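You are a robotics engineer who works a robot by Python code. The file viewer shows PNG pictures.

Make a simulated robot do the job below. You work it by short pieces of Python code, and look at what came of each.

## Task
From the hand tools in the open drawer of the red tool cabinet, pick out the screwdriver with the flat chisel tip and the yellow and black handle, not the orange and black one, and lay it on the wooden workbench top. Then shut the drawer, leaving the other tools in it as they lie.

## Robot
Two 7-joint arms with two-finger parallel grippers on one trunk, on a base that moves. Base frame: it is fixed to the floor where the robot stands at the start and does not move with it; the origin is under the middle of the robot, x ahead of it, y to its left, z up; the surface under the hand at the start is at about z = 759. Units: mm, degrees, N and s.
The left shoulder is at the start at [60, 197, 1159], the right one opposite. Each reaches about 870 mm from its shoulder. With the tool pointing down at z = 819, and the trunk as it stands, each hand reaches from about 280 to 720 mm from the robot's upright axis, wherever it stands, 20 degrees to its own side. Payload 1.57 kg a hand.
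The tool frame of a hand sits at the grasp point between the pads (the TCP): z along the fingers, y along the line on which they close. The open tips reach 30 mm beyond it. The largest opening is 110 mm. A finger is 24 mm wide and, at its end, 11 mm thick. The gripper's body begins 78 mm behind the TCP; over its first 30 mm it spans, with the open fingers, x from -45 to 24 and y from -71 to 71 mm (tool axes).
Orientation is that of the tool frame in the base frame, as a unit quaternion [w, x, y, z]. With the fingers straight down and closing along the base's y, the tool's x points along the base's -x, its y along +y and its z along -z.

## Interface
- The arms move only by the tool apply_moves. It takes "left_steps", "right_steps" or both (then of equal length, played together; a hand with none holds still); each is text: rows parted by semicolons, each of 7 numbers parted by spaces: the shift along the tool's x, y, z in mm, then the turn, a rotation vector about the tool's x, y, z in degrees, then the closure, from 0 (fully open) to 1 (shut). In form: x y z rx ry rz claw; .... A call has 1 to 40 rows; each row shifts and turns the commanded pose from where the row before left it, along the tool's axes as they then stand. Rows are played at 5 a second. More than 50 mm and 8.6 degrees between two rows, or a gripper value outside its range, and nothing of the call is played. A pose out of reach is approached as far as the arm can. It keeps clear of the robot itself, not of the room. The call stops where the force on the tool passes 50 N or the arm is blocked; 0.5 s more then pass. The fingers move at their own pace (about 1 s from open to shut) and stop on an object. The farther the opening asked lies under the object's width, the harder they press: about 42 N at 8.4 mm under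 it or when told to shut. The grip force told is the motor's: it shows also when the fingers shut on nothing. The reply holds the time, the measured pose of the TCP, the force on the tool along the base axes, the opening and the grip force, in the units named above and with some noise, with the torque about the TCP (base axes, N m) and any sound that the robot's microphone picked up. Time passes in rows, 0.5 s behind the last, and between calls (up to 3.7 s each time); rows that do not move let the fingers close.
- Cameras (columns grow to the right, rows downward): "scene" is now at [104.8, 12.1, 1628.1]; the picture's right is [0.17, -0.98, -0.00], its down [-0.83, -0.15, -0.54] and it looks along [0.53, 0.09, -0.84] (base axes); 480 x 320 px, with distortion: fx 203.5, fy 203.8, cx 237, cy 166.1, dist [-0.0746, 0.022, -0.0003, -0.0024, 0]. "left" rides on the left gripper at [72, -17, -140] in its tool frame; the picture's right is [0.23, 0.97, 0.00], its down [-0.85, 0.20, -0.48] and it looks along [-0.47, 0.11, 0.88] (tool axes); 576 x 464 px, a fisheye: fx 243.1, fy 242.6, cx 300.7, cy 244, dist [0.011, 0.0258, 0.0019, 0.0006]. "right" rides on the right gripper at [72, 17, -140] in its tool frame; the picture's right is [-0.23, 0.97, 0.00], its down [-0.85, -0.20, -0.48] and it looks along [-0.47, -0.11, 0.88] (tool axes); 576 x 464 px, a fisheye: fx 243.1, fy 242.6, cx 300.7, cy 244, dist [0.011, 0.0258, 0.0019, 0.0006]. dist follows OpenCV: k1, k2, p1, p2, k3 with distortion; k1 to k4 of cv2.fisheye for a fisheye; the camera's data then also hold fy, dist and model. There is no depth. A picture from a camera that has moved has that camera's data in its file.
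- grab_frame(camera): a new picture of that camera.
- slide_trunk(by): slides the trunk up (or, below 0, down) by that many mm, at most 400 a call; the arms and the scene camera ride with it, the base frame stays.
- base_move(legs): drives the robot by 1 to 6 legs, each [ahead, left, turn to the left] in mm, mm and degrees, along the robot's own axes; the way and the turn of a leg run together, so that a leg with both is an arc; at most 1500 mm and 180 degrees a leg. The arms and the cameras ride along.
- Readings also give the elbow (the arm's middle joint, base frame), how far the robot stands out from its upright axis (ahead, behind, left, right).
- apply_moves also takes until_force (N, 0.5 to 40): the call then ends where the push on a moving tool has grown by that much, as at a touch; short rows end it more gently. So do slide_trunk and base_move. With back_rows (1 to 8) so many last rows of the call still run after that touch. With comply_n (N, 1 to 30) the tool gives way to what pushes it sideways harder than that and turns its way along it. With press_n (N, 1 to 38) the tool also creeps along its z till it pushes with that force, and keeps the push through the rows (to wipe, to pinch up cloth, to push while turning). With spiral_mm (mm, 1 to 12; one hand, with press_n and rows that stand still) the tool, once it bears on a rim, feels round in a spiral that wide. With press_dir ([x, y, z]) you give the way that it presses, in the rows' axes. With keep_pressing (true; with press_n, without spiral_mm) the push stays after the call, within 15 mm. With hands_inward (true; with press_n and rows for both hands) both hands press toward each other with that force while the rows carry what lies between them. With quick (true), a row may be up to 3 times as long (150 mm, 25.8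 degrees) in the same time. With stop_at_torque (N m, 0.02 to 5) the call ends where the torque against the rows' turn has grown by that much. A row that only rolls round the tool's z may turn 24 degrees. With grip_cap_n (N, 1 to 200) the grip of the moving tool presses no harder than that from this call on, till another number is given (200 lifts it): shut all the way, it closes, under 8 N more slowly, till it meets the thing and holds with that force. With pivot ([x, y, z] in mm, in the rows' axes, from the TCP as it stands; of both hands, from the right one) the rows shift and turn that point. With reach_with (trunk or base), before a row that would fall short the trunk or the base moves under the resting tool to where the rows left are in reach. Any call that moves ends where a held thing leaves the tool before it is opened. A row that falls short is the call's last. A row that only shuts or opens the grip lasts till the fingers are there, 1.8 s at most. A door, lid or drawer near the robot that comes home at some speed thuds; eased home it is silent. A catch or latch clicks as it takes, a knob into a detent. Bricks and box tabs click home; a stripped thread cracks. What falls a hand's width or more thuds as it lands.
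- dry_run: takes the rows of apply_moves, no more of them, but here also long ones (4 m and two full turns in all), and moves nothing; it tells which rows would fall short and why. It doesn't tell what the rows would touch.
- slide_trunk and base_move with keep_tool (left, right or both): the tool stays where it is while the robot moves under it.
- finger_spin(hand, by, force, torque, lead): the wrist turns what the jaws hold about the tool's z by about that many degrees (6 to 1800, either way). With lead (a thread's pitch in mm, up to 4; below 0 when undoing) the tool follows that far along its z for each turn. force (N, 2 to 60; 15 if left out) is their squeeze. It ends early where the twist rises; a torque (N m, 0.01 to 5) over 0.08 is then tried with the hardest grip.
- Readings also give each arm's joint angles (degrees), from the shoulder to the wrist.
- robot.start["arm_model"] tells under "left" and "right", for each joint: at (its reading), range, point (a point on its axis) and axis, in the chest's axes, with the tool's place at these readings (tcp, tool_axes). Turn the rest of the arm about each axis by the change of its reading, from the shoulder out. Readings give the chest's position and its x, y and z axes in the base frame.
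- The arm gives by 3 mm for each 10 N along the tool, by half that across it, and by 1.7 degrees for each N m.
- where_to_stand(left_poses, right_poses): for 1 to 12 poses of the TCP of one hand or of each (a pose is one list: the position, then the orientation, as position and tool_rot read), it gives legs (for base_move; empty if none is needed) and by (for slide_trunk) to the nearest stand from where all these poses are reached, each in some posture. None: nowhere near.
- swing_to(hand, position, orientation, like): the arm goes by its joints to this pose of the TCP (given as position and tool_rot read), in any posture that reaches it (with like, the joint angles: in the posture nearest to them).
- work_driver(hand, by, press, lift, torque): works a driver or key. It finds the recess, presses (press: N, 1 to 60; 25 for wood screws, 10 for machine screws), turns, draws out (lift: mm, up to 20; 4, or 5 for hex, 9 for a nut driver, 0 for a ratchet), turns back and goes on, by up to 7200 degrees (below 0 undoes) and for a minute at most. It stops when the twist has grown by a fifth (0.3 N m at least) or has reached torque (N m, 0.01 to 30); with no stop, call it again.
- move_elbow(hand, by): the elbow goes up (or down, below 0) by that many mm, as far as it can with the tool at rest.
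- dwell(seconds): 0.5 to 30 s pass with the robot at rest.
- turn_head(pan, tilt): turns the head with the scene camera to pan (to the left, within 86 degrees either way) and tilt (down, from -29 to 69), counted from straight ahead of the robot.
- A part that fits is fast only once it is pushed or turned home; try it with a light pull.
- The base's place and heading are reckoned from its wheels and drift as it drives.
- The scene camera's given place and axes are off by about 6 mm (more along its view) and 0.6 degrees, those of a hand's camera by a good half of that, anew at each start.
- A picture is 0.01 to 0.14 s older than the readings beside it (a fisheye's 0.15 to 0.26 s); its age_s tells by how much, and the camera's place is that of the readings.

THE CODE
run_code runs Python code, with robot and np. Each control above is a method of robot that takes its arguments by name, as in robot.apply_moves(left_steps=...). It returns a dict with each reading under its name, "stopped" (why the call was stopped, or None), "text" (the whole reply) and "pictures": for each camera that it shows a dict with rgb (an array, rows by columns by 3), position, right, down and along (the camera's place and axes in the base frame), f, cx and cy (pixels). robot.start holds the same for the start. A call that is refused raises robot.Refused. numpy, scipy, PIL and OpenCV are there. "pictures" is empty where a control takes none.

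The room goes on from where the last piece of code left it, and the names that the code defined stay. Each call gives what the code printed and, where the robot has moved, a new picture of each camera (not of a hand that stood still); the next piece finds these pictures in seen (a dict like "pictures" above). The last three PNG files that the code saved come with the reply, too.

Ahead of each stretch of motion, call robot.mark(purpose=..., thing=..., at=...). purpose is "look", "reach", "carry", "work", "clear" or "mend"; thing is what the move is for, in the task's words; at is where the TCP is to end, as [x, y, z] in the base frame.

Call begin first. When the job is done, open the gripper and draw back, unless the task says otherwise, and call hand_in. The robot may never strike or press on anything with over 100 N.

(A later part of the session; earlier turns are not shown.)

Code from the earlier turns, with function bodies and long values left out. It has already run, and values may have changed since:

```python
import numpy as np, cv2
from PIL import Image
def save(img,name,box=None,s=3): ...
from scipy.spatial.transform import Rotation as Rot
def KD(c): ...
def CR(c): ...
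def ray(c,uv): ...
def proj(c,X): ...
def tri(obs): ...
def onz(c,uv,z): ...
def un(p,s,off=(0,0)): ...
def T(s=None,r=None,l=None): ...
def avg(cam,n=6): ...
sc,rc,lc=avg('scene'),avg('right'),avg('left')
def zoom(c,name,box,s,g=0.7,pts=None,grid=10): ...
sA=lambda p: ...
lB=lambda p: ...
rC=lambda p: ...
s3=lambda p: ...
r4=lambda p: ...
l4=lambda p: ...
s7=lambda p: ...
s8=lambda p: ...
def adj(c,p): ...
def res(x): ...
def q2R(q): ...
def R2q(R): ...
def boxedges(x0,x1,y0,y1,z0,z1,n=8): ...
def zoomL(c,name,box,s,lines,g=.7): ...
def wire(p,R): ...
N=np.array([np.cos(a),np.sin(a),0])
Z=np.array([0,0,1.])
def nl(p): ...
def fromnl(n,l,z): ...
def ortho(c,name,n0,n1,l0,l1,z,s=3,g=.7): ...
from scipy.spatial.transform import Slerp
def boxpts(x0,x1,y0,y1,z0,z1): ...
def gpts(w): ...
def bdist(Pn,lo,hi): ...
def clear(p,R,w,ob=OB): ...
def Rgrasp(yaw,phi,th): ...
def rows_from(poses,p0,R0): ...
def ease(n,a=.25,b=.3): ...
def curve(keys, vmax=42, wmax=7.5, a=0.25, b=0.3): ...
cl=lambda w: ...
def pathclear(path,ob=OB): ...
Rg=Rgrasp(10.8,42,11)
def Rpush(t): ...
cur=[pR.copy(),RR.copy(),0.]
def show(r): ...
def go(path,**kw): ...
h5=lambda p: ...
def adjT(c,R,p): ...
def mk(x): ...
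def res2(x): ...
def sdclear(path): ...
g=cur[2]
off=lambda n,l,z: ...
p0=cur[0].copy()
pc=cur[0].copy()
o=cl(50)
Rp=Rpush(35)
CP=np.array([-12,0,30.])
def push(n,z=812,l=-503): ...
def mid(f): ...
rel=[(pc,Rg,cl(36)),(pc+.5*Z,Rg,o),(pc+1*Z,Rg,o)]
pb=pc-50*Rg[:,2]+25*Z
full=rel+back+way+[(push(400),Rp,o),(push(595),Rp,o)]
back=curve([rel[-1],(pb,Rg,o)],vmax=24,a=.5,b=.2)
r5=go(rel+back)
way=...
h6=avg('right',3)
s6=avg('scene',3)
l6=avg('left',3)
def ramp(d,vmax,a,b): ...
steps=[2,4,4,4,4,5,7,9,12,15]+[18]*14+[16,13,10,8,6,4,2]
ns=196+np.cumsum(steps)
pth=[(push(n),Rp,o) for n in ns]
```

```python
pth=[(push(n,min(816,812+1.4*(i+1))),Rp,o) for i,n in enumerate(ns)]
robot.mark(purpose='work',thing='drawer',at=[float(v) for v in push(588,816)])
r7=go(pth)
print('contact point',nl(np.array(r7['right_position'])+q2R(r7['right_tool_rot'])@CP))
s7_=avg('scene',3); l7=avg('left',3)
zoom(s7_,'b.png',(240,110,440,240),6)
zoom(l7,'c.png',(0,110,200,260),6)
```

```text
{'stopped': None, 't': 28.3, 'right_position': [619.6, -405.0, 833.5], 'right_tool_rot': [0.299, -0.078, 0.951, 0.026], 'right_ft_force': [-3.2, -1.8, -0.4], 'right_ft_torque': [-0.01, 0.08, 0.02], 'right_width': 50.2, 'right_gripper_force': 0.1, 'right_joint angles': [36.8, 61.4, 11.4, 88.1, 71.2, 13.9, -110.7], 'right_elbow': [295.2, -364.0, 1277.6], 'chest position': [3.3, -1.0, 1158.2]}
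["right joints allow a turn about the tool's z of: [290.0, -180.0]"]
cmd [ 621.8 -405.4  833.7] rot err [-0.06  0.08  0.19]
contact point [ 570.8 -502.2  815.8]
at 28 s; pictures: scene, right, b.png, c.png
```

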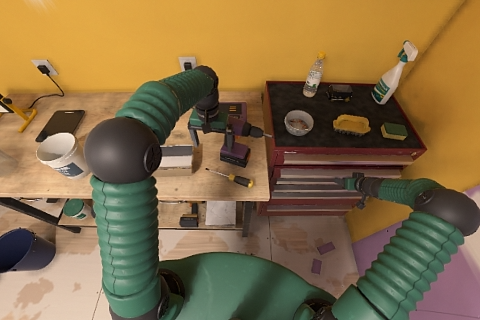

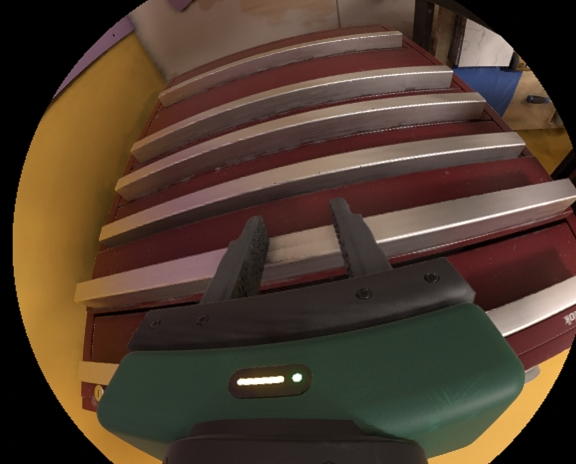

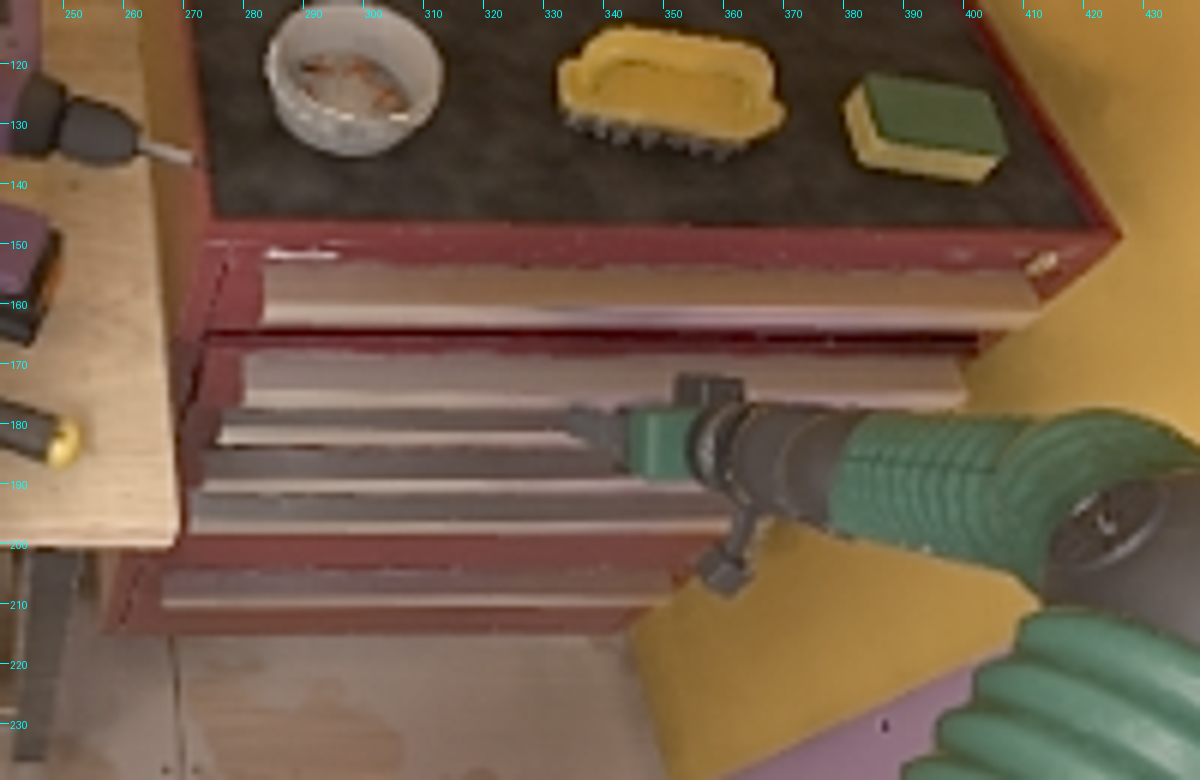

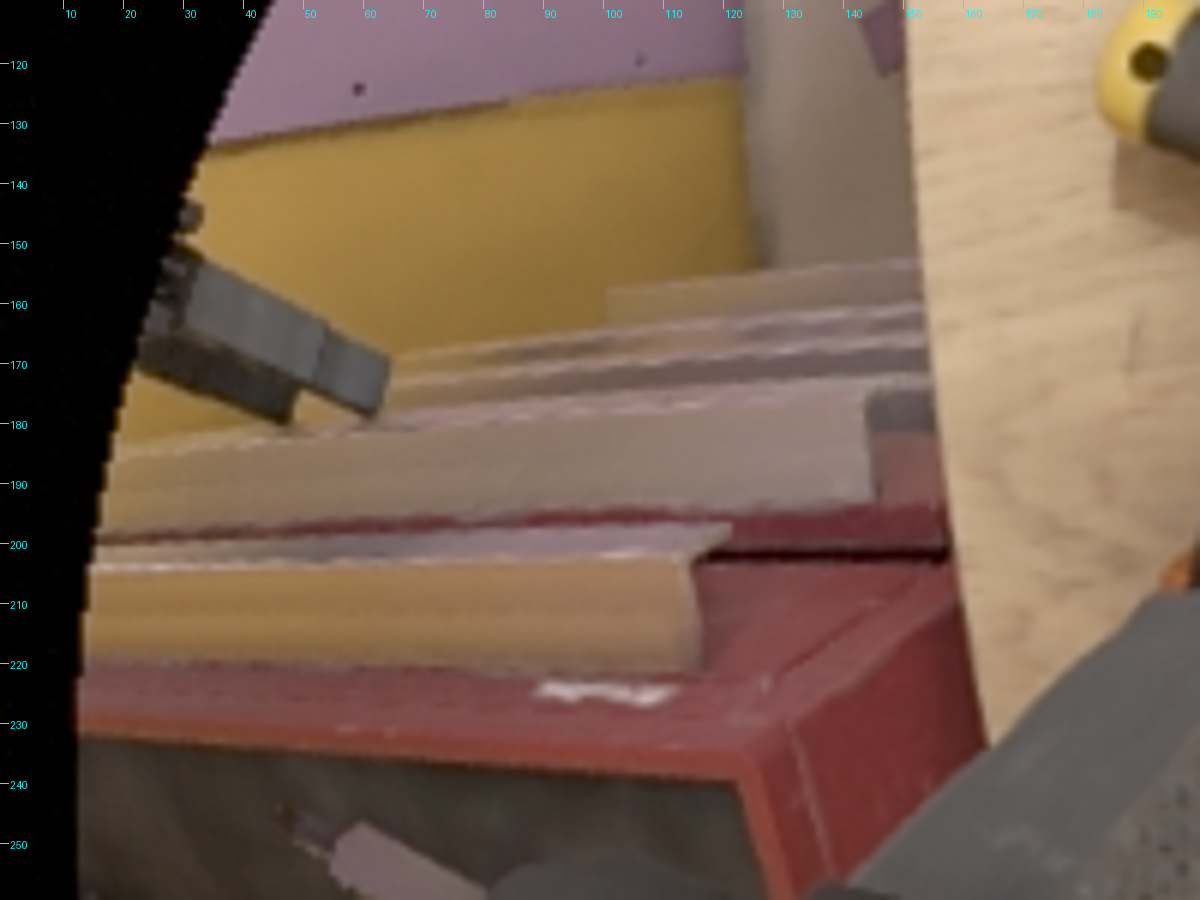

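```python
robot.mark(purpose='work',thing='drawer',at=[float(v) for v in push(588,816)])
r8=go([(push(n,816),Rp,o) for n in(575.5,578.5,581.5,584,586,588,589.5,591,592.5,594,595.5,597)],until_force=14)
print('contact point',nl(np.array(r8['right_position'])+q2R(r8['right_tool_rot'])@CP))
s8_=avg('scene',3); l8=avg('left',3); h8=avg('right',3)
zoom(s8_,'b.png',(240,110,440,240),6)
zoom(l8,'c.png',(0,110,200,260),6)
zoom(h8,'a.png',(376,10,576,370),3)
```

```text
{'stopped': "stopped in row 12 (right hand): the force on the tool changed by as much as was asked; the commanded pose now lies on the row's line, as far along as the tool got", 't': 31.5, 'right_position': [636.7, -403.1, 833.1], 'right_tool_rot': [0.295, -0.078, 0.952, 0.026], 'right_ft_force': [-3.0, 0.3, -0.6], 'right_ft_torque': [-0.1, 0.07, -0.05], 'right_width': 50.3, 'right_gripper_force': 0.1, 'right_joint angles': [32.0, 62.6, 6.7, 83.7, 67.8, 16.8, -102.9], 'right_elbow': [307.8, -346.8, 1275.5], 'chest position': [2.9, -0.5, 1158.2]}
["right joints allow a turn about the tool's z of: [280.0, -180.0]", 'heard: click', "stopped in row 12 (right hand): the force on the tool changed by as much as was asked; the commanded pose now lies on the row's line, as far along as the tool got"]
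cmd [ 636.7 -403.1  833.1] rot err [0. 0. 0.]
contact point [ 587.9 -503.1  815.1]
at 31 s; pictures: scene, right, b.png, c.png, a.png
```

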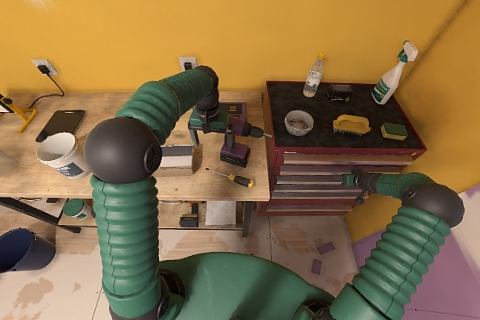

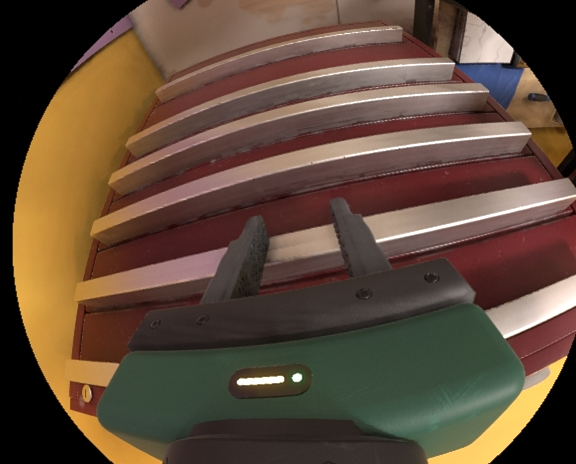

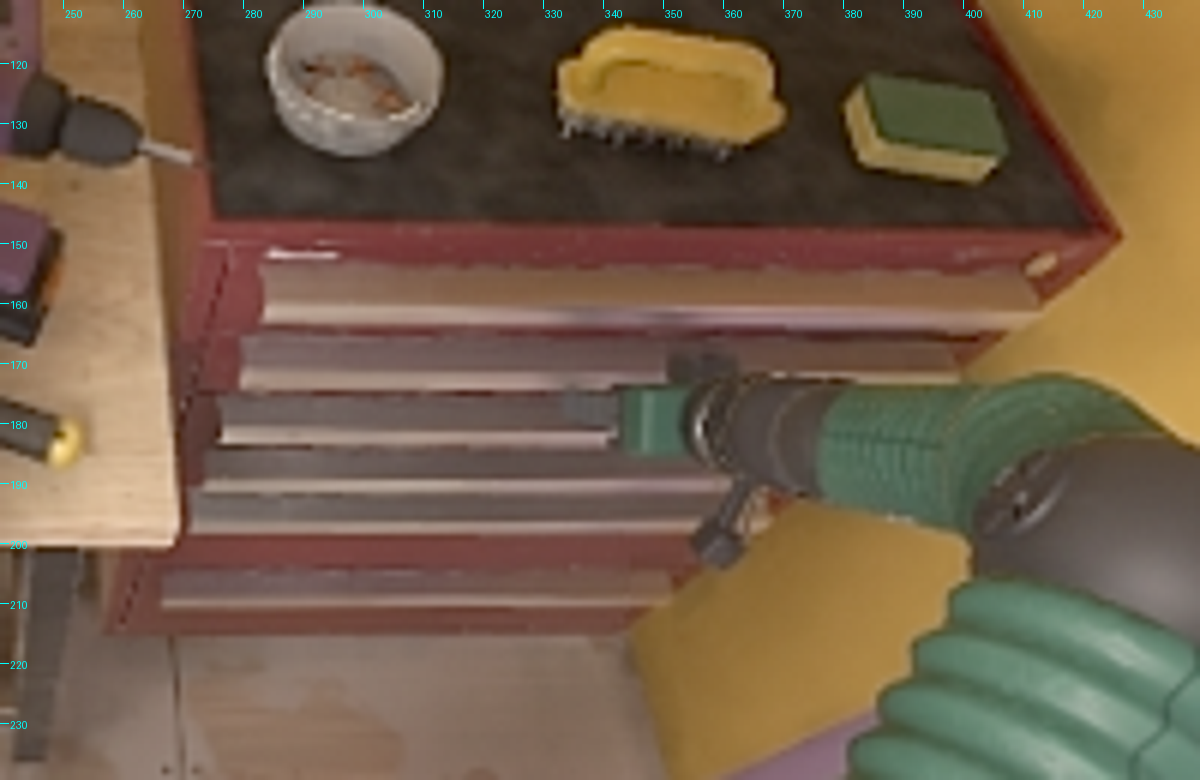

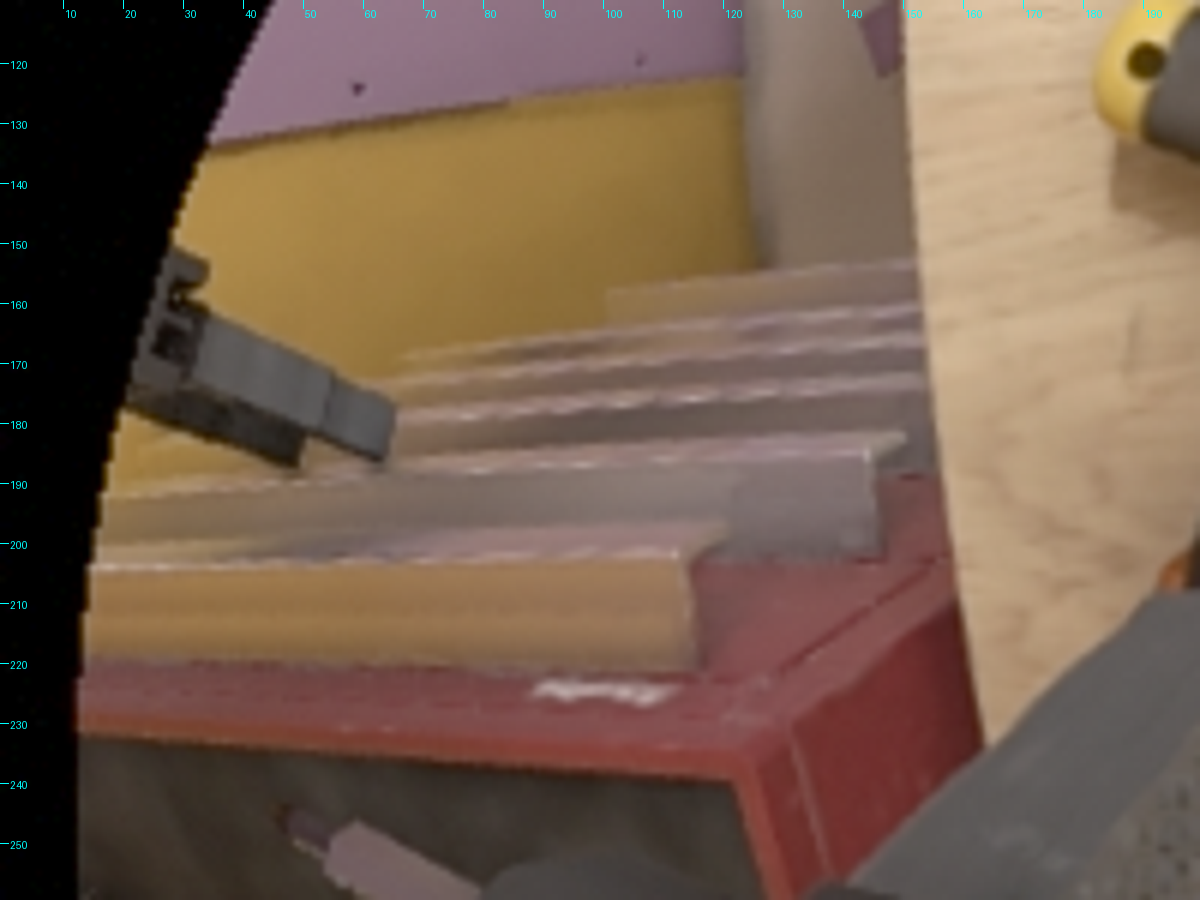

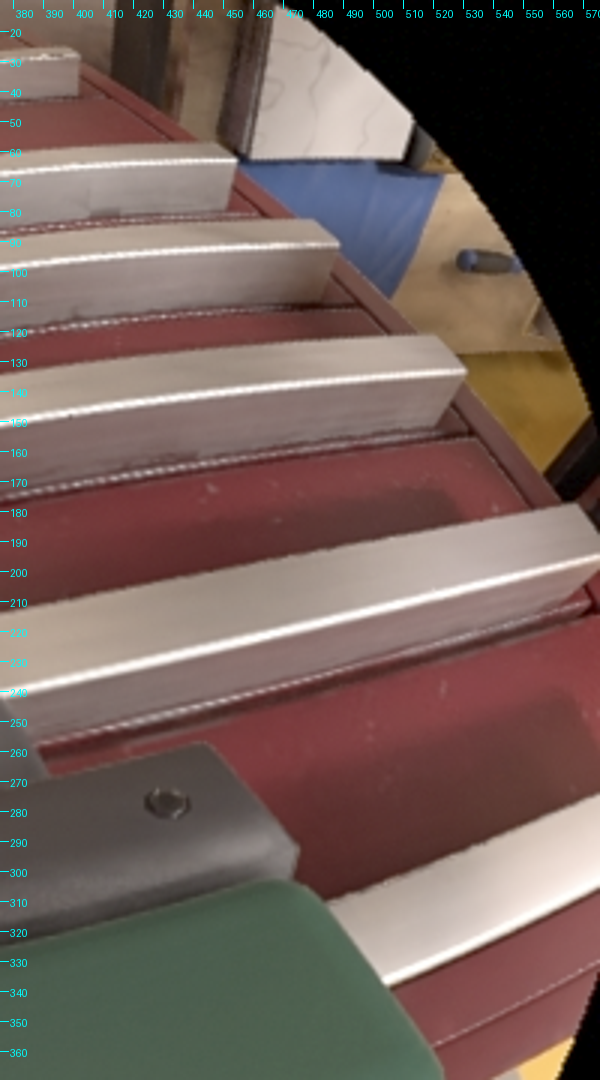

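```python
pe=cur[0]-130*N+90*Z
robot.mark(purpose='clear',thing='drawer',at=[float(v) for v in pe])
pth=curve([tuple(cur),(cur[0]-60*N+10*Z,cur[1],o),(pe,cur[1],0)],vmax=34,a=.3,b=.35)
r9=go(pth)
s9=avg('scene',4); l9=avg('left',3)
zoom(s9,'b.png',(160,30,460,260),4,g=.85)
zoom(l9,'c.png',(0,50,400,280),3)
Image.fromarray(np.clip(np.abs(s9['rgb'].astype(int)-sc['rgb'])*2,0,255).astype('u1')).resize((960,640)).save('a.png')
```

```text
{'stopped': None, 't': 33.4, 'right_position': [505.5, -421.9, 920.7], 'right_tool_rot': [0.301, -0.081, 0.95, 0.024], 'right_ft_force': [0.1, -0.1, -0.6], 'right_ft_torque': [0.01, -0.04, -0.01], 'right_width': 109.9, 'right_gripper_force': 0.0, 'right_joint angles': [55.4, 40.0, 19.8, 114.6, 74.3, 15.0, -123.0], 'right_elbow': [200.3, -379.5, 1374.8], 'chest position': [2.6, -1.6, 1157.9]}
["right joints allow a turn about the tool's z of: [300.0, -180.0]"]
cmd [ 508.5 -424.7  923.1] rot err [ 0.16 -0.7  -0.43]
at 33 s; pictures: scene, right, b.png, c.png, a.png
```

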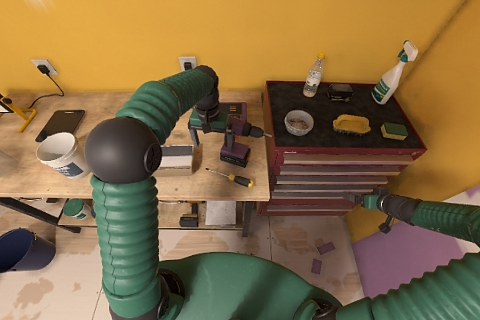

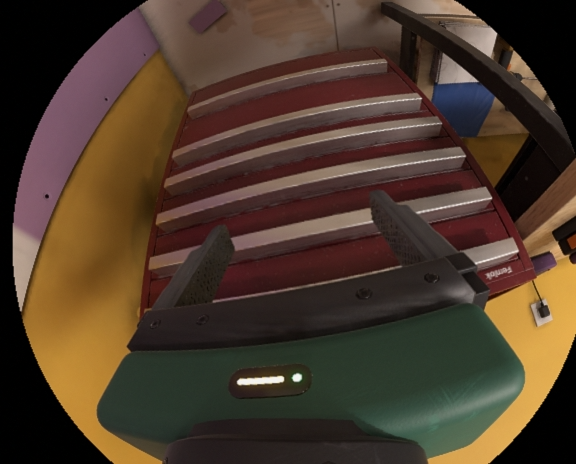

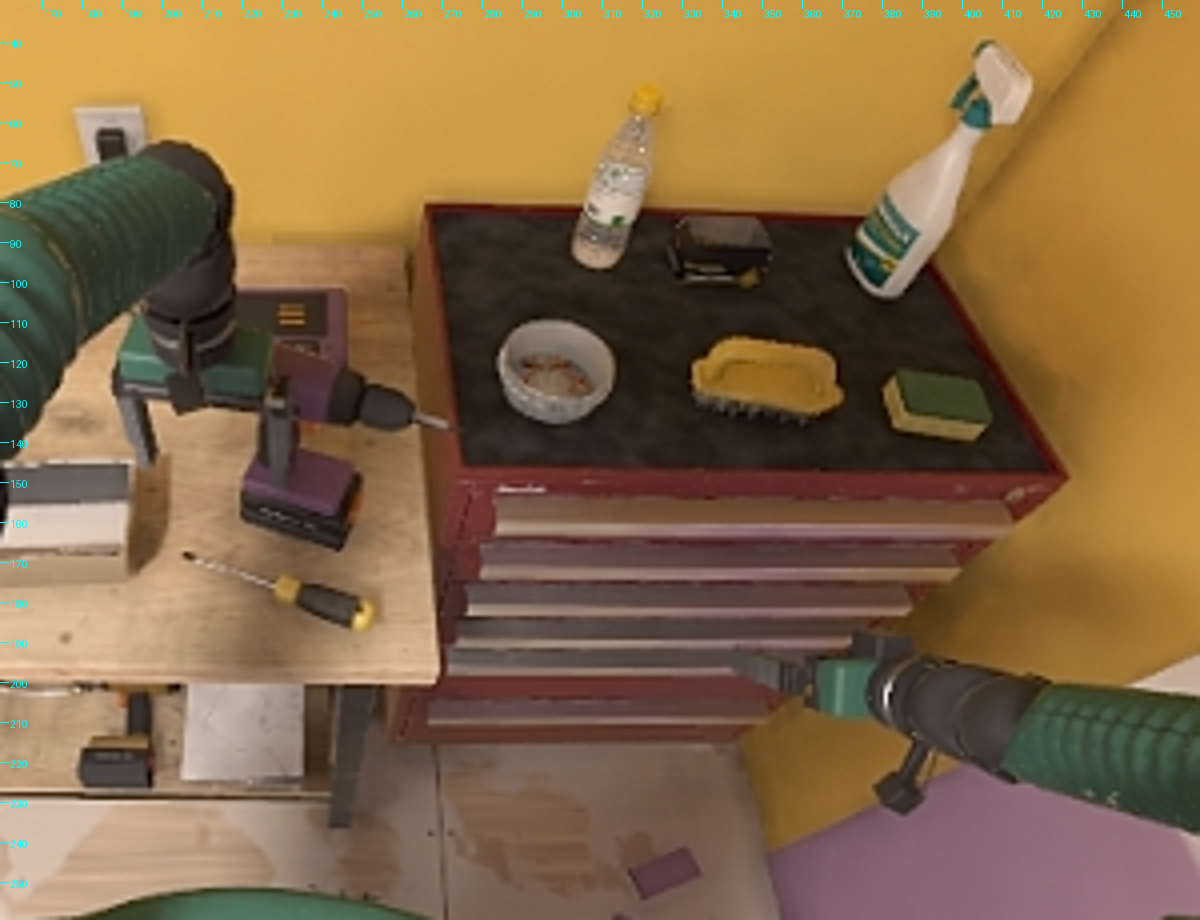

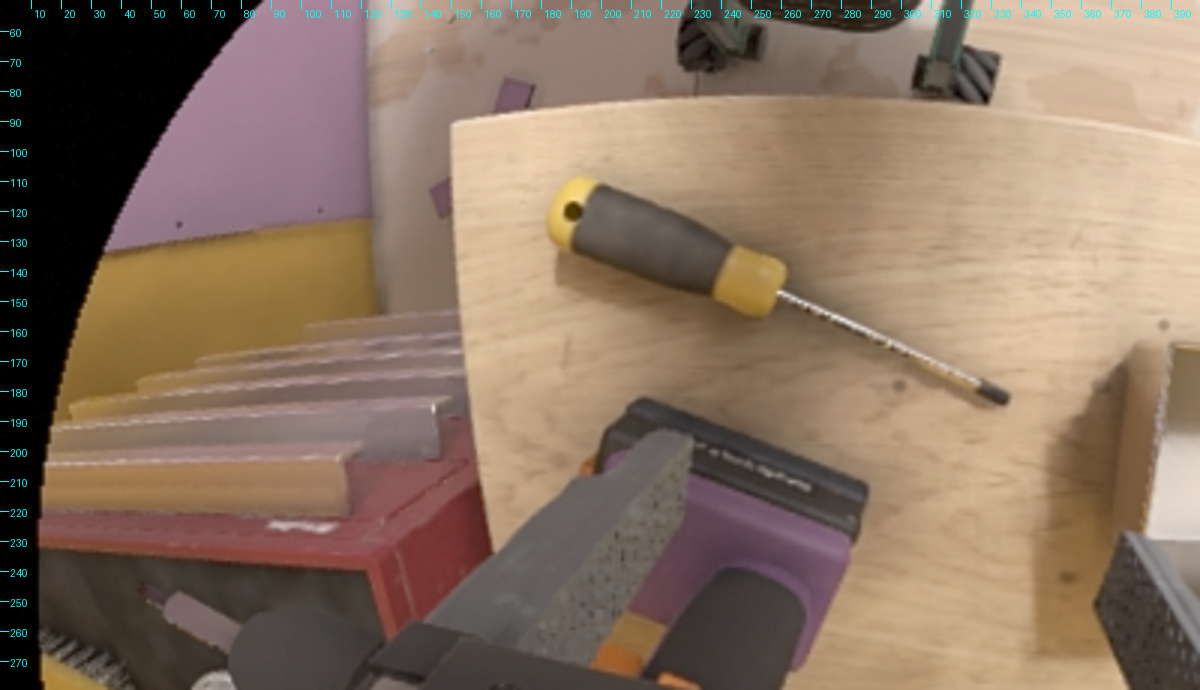

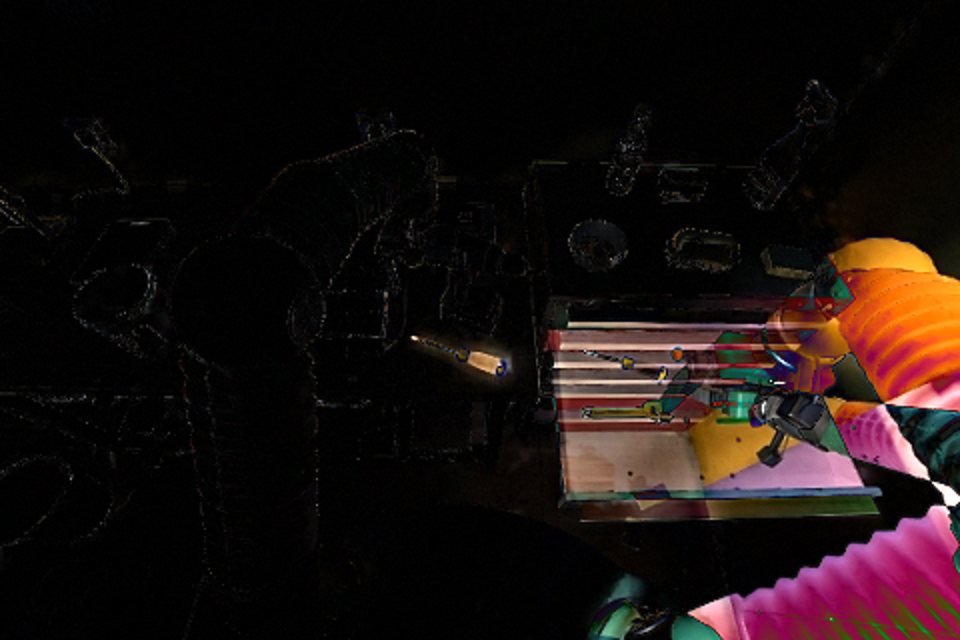

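Request:
hand_in()

```text
Handed in.
```

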